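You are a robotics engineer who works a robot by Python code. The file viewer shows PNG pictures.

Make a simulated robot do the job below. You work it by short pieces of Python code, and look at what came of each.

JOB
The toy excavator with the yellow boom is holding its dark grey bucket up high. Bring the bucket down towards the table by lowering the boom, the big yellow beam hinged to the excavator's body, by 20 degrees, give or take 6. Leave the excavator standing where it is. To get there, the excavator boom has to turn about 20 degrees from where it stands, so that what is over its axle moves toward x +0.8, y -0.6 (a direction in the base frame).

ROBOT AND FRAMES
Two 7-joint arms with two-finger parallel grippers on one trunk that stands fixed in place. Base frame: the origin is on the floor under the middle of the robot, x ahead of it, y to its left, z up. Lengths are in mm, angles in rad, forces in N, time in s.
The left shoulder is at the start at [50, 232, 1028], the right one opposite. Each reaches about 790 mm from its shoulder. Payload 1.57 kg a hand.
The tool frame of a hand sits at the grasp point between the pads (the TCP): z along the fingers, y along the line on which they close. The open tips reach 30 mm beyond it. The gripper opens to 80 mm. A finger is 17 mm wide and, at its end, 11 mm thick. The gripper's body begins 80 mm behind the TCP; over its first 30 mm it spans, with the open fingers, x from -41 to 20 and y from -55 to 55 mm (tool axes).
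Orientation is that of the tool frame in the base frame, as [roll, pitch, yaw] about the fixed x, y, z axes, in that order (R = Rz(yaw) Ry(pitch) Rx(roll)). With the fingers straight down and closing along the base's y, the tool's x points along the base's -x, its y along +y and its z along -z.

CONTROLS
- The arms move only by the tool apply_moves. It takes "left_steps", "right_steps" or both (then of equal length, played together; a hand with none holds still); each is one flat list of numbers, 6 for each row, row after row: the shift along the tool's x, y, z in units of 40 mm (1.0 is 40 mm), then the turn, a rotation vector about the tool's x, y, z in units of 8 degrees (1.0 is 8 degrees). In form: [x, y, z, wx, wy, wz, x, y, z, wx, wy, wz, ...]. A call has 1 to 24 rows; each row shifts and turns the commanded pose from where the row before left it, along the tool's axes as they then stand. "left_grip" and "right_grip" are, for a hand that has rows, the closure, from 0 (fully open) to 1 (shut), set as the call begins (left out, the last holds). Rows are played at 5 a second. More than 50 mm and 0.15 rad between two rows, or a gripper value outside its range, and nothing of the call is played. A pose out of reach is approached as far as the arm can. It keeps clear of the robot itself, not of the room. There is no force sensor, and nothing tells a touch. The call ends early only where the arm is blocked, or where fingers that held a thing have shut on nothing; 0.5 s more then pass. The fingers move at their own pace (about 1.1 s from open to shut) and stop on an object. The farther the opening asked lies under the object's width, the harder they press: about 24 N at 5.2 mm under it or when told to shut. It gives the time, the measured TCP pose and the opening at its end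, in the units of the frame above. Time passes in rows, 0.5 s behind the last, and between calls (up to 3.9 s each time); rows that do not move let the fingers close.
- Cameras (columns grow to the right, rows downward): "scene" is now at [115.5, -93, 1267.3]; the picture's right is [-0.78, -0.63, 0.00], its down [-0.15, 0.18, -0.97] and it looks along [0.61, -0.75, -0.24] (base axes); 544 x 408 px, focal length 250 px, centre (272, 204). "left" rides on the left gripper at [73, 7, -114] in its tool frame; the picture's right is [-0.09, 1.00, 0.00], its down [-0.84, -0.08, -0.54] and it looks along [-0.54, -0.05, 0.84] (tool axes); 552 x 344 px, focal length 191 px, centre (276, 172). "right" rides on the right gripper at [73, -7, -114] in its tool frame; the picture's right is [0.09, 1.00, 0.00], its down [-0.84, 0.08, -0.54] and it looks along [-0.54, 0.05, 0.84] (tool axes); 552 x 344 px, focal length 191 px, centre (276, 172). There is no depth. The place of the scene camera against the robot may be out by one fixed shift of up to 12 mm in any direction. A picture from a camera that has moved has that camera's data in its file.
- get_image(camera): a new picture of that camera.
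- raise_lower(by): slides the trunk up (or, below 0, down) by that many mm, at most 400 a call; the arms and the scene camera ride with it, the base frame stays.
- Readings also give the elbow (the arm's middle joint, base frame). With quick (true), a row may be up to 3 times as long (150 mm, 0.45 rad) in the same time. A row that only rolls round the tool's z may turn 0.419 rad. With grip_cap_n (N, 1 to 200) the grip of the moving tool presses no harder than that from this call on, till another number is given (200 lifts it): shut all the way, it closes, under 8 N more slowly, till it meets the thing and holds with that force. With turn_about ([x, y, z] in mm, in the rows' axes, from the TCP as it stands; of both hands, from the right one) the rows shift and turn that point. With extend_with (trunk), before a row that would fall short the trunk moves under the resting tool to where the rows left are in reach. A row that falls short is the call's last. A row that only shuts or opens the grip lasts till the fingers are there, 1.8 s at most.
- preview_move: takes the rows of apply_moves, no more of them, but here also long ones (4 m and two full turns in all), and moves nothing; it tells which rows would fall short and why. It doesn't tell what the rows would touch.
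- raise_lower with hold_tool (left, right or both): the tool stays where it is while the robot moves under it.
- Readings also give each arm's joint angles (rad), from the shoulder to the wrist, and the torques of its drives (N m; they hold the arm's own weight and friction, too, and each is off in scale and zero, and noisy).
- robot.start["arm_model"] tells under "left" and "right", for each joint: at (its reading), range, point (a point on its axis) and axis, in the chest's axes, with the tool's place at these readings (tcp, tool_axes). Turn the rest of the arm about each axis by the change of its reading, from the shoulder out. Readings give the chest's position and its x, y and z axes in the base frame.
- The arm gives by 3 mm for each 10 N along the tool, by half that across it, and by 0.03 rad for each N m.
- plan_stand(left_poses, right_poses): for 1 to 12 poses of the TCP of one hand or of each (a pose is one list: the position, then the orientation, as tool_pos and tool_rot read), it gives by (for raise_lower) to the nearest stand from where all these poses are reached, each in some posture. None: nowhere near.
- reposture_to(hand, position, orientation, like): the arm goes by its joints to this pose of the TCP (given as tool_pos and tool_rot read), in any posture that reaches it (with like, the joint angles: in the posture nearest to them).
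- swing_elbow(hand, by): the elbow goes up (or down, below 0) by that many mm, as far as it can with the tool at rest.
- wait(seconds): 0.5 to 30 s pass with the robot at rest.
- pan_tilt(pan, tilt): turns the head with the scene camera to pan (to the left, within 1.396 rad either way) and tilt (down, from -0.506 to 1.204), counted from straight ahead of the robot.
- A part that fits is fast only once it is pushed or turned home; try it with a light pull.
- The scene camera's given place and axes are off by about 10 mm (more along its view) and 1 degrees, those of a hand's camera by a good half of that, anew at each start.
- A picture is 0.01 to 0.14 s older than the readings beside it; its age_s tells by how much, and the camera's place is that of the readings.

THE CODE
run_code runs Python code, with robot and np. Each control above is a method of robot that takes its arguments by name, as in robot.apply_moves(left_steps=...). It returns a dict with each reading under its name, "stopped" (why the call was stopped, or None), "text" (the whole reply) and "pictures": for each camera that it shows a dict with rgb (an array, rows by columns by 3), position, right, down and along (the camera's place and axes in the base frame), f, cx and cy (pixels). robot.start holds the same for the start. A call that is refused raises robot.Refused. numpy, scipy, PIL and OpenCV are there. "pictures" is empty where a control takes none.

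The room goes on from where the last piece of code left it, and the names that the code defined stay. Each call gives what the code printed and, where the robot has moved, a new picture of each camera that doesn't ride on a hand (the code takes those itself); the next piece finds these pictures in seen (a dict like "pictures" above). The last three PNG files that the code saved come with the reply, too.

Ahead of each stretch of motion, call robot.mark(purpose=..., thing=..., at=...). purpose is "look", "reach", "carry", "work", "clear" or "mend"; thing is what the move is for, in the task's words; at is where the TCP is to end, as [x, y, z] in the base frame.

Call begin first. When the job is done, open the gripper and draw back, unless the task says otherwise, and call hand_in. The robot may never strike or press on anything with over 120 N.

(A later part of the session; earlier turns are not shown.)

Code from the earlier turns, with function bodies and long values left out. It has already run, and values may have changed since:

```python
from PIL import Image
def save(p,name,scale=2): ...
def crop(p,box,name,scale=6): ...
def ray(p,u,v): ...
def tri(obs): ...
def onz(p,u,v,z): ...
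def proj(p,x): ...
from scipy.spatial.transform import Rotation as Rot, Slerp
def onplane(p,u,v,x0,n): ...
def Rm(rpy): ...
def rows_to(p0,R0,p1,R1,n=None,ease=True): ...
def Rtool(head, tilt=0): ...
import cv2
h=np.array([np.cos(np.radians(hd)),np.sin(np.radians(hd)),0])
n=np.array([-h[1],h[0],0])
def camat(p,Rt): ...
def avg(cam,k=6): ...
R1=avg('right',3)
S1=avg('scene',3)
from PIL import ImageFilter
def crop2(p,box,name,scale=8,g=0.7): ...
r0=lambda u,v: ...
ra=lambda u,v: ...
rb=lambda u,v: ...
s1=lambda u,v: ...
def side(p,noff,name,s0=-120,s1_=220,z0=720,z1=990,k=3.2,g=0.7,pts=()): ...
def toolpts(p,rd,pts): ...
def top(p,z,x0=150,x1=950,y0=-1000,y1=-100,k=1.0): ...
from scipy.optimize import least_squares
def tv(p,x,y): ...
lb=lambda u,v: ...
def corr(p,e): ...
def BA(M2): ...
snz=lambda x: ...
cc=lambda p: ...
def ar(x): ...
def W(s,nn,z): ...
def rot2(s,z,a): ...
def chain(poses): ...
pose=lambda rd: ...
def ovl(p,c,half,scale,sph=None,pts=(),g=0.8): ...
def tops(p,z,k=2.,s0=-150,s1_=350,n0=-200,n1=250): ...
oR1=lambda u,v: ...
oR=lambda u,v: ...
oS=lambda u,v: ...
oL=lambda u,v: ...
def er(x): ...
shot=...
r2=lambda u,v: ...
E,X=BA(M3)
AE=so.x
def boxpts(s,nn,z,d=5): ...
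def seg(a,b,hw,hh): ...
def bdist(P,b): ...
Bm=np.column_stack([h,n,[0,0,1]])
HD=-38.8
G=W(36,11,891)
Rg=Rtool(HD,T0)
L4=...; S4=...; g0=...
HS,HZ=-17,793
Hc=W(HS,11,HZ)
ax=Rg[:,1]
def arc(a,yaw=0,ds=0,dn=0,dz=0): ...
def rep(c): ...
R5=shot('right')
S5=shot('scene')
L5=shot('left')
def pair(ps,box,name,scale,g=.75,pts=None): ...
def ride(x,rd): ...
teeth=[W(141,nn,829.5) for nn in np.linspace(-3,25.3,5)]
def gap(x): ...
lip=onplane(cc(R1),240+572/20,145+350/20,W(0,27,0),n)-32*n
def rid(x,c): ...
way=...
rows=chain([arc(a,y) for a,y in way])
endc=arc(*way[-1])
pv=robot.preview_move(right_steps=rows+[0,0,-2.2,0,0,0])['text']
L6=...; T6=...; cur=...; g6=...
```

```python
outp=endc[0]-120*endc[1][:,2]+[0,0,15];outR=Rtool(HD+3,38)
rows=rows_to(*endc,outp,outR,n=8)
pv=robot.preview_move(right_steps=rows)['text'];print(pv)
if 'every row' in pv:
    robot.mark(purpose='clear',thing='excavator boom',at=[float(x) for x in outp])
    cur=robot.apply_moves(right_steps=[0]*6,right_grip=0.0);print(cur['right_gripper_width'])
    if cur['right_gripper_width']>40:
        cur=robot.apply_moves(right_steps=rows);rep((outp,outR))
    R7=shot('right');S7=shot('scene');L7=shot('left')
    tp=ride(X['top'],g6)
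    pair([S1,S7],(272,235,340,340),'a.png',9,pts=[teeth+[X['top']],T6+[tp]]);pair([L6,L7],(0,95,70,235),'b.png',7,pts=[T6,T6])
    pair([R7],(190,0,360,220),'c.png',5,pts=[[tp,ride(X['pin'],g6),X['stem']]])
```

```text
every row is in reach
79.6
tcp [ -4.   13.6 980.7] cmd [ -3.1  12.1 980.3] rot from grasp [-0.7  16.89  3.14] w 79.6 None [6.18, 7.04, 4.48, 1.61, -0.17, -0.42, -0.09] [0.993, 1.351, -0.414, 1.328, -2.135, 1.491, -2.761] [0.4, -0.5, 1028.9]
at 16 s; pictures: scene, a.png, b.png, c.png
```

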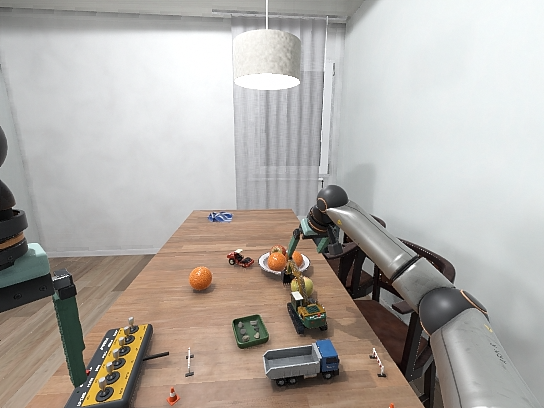

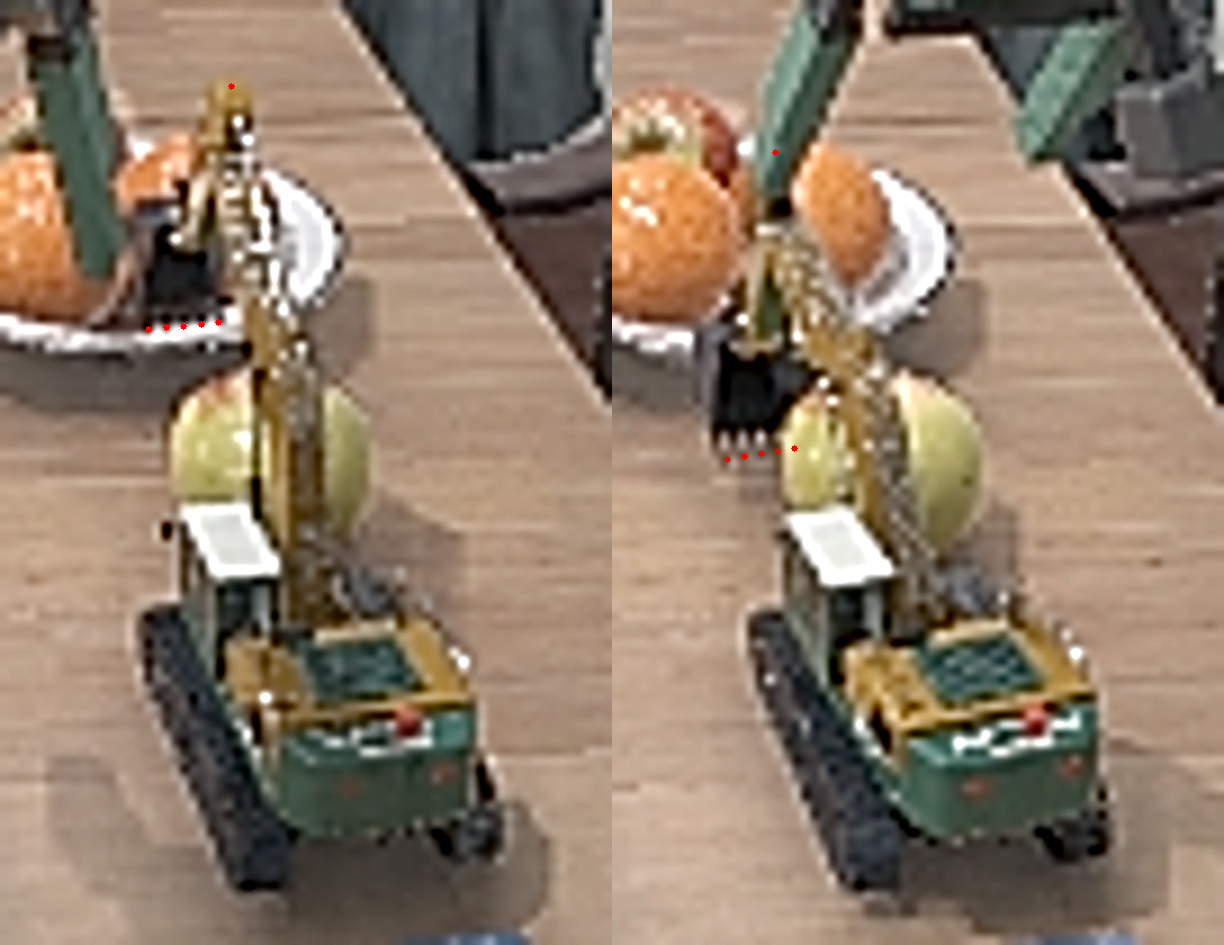

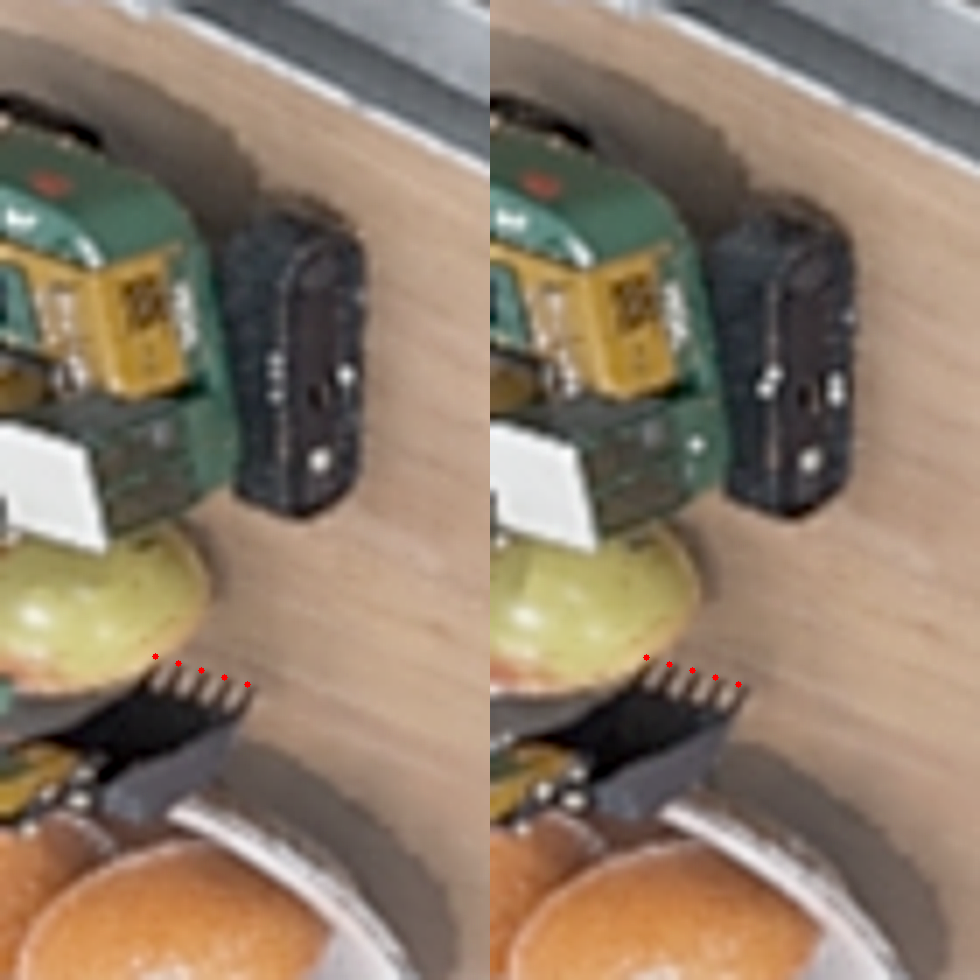

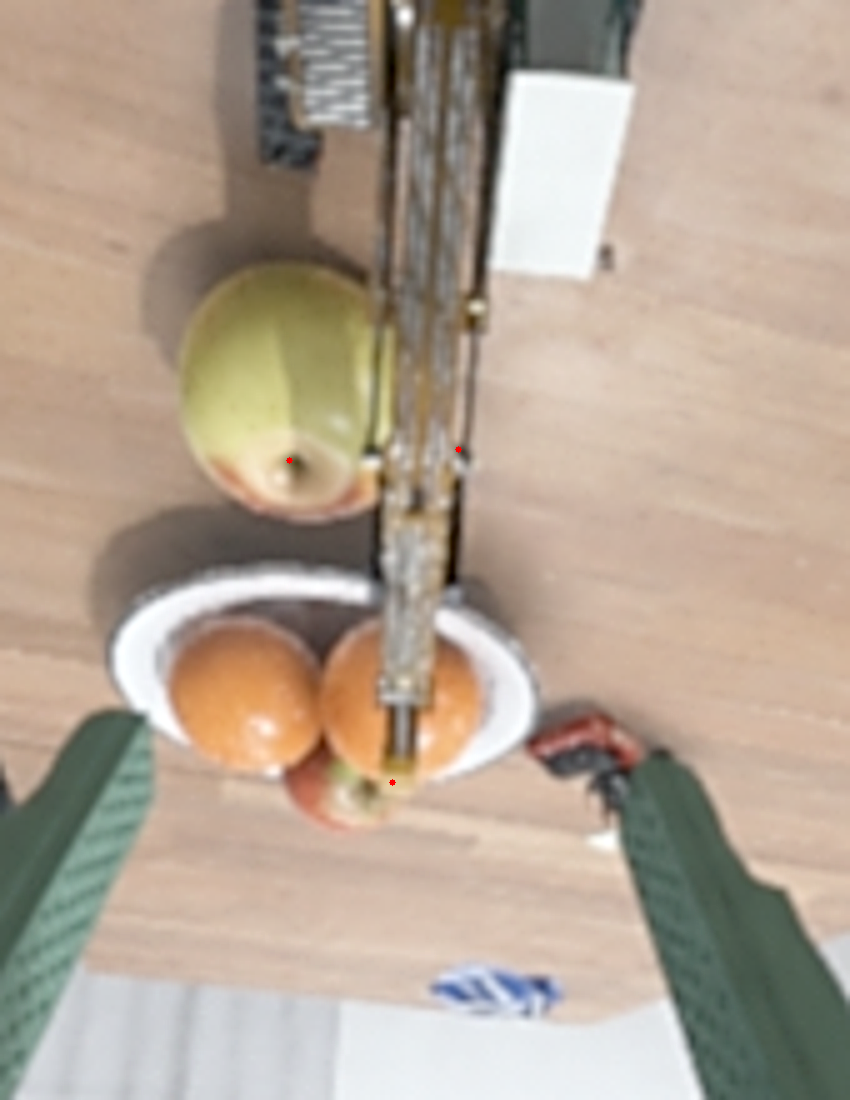

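```python
obs=[(L7,35.9,193.6),(S7,284.0,285.2)]
f=lambda x:np.concatenate([proj(cc(p),rid(teeth[-1],arc(x[0],x[1])))-[u,v] for p,u,v in obs])
so=least_squares(f,[20,5]);print('boom lowered, slew (deg):',so.x.round(1),'px residuals',so.fun.round(1),'tooth',snz(rid(teeth[-1],arc(*so.x))))
```

```text
boom lowered, slew (deg): [18.4  5.2] px residuals [-0.   0.3  0.2  0.3] tooth [142.5  40.  777.7]
at 16 s; pictures: none, as the robot has not moved
```

Request:
hand_in()

```text
Handed in.
```

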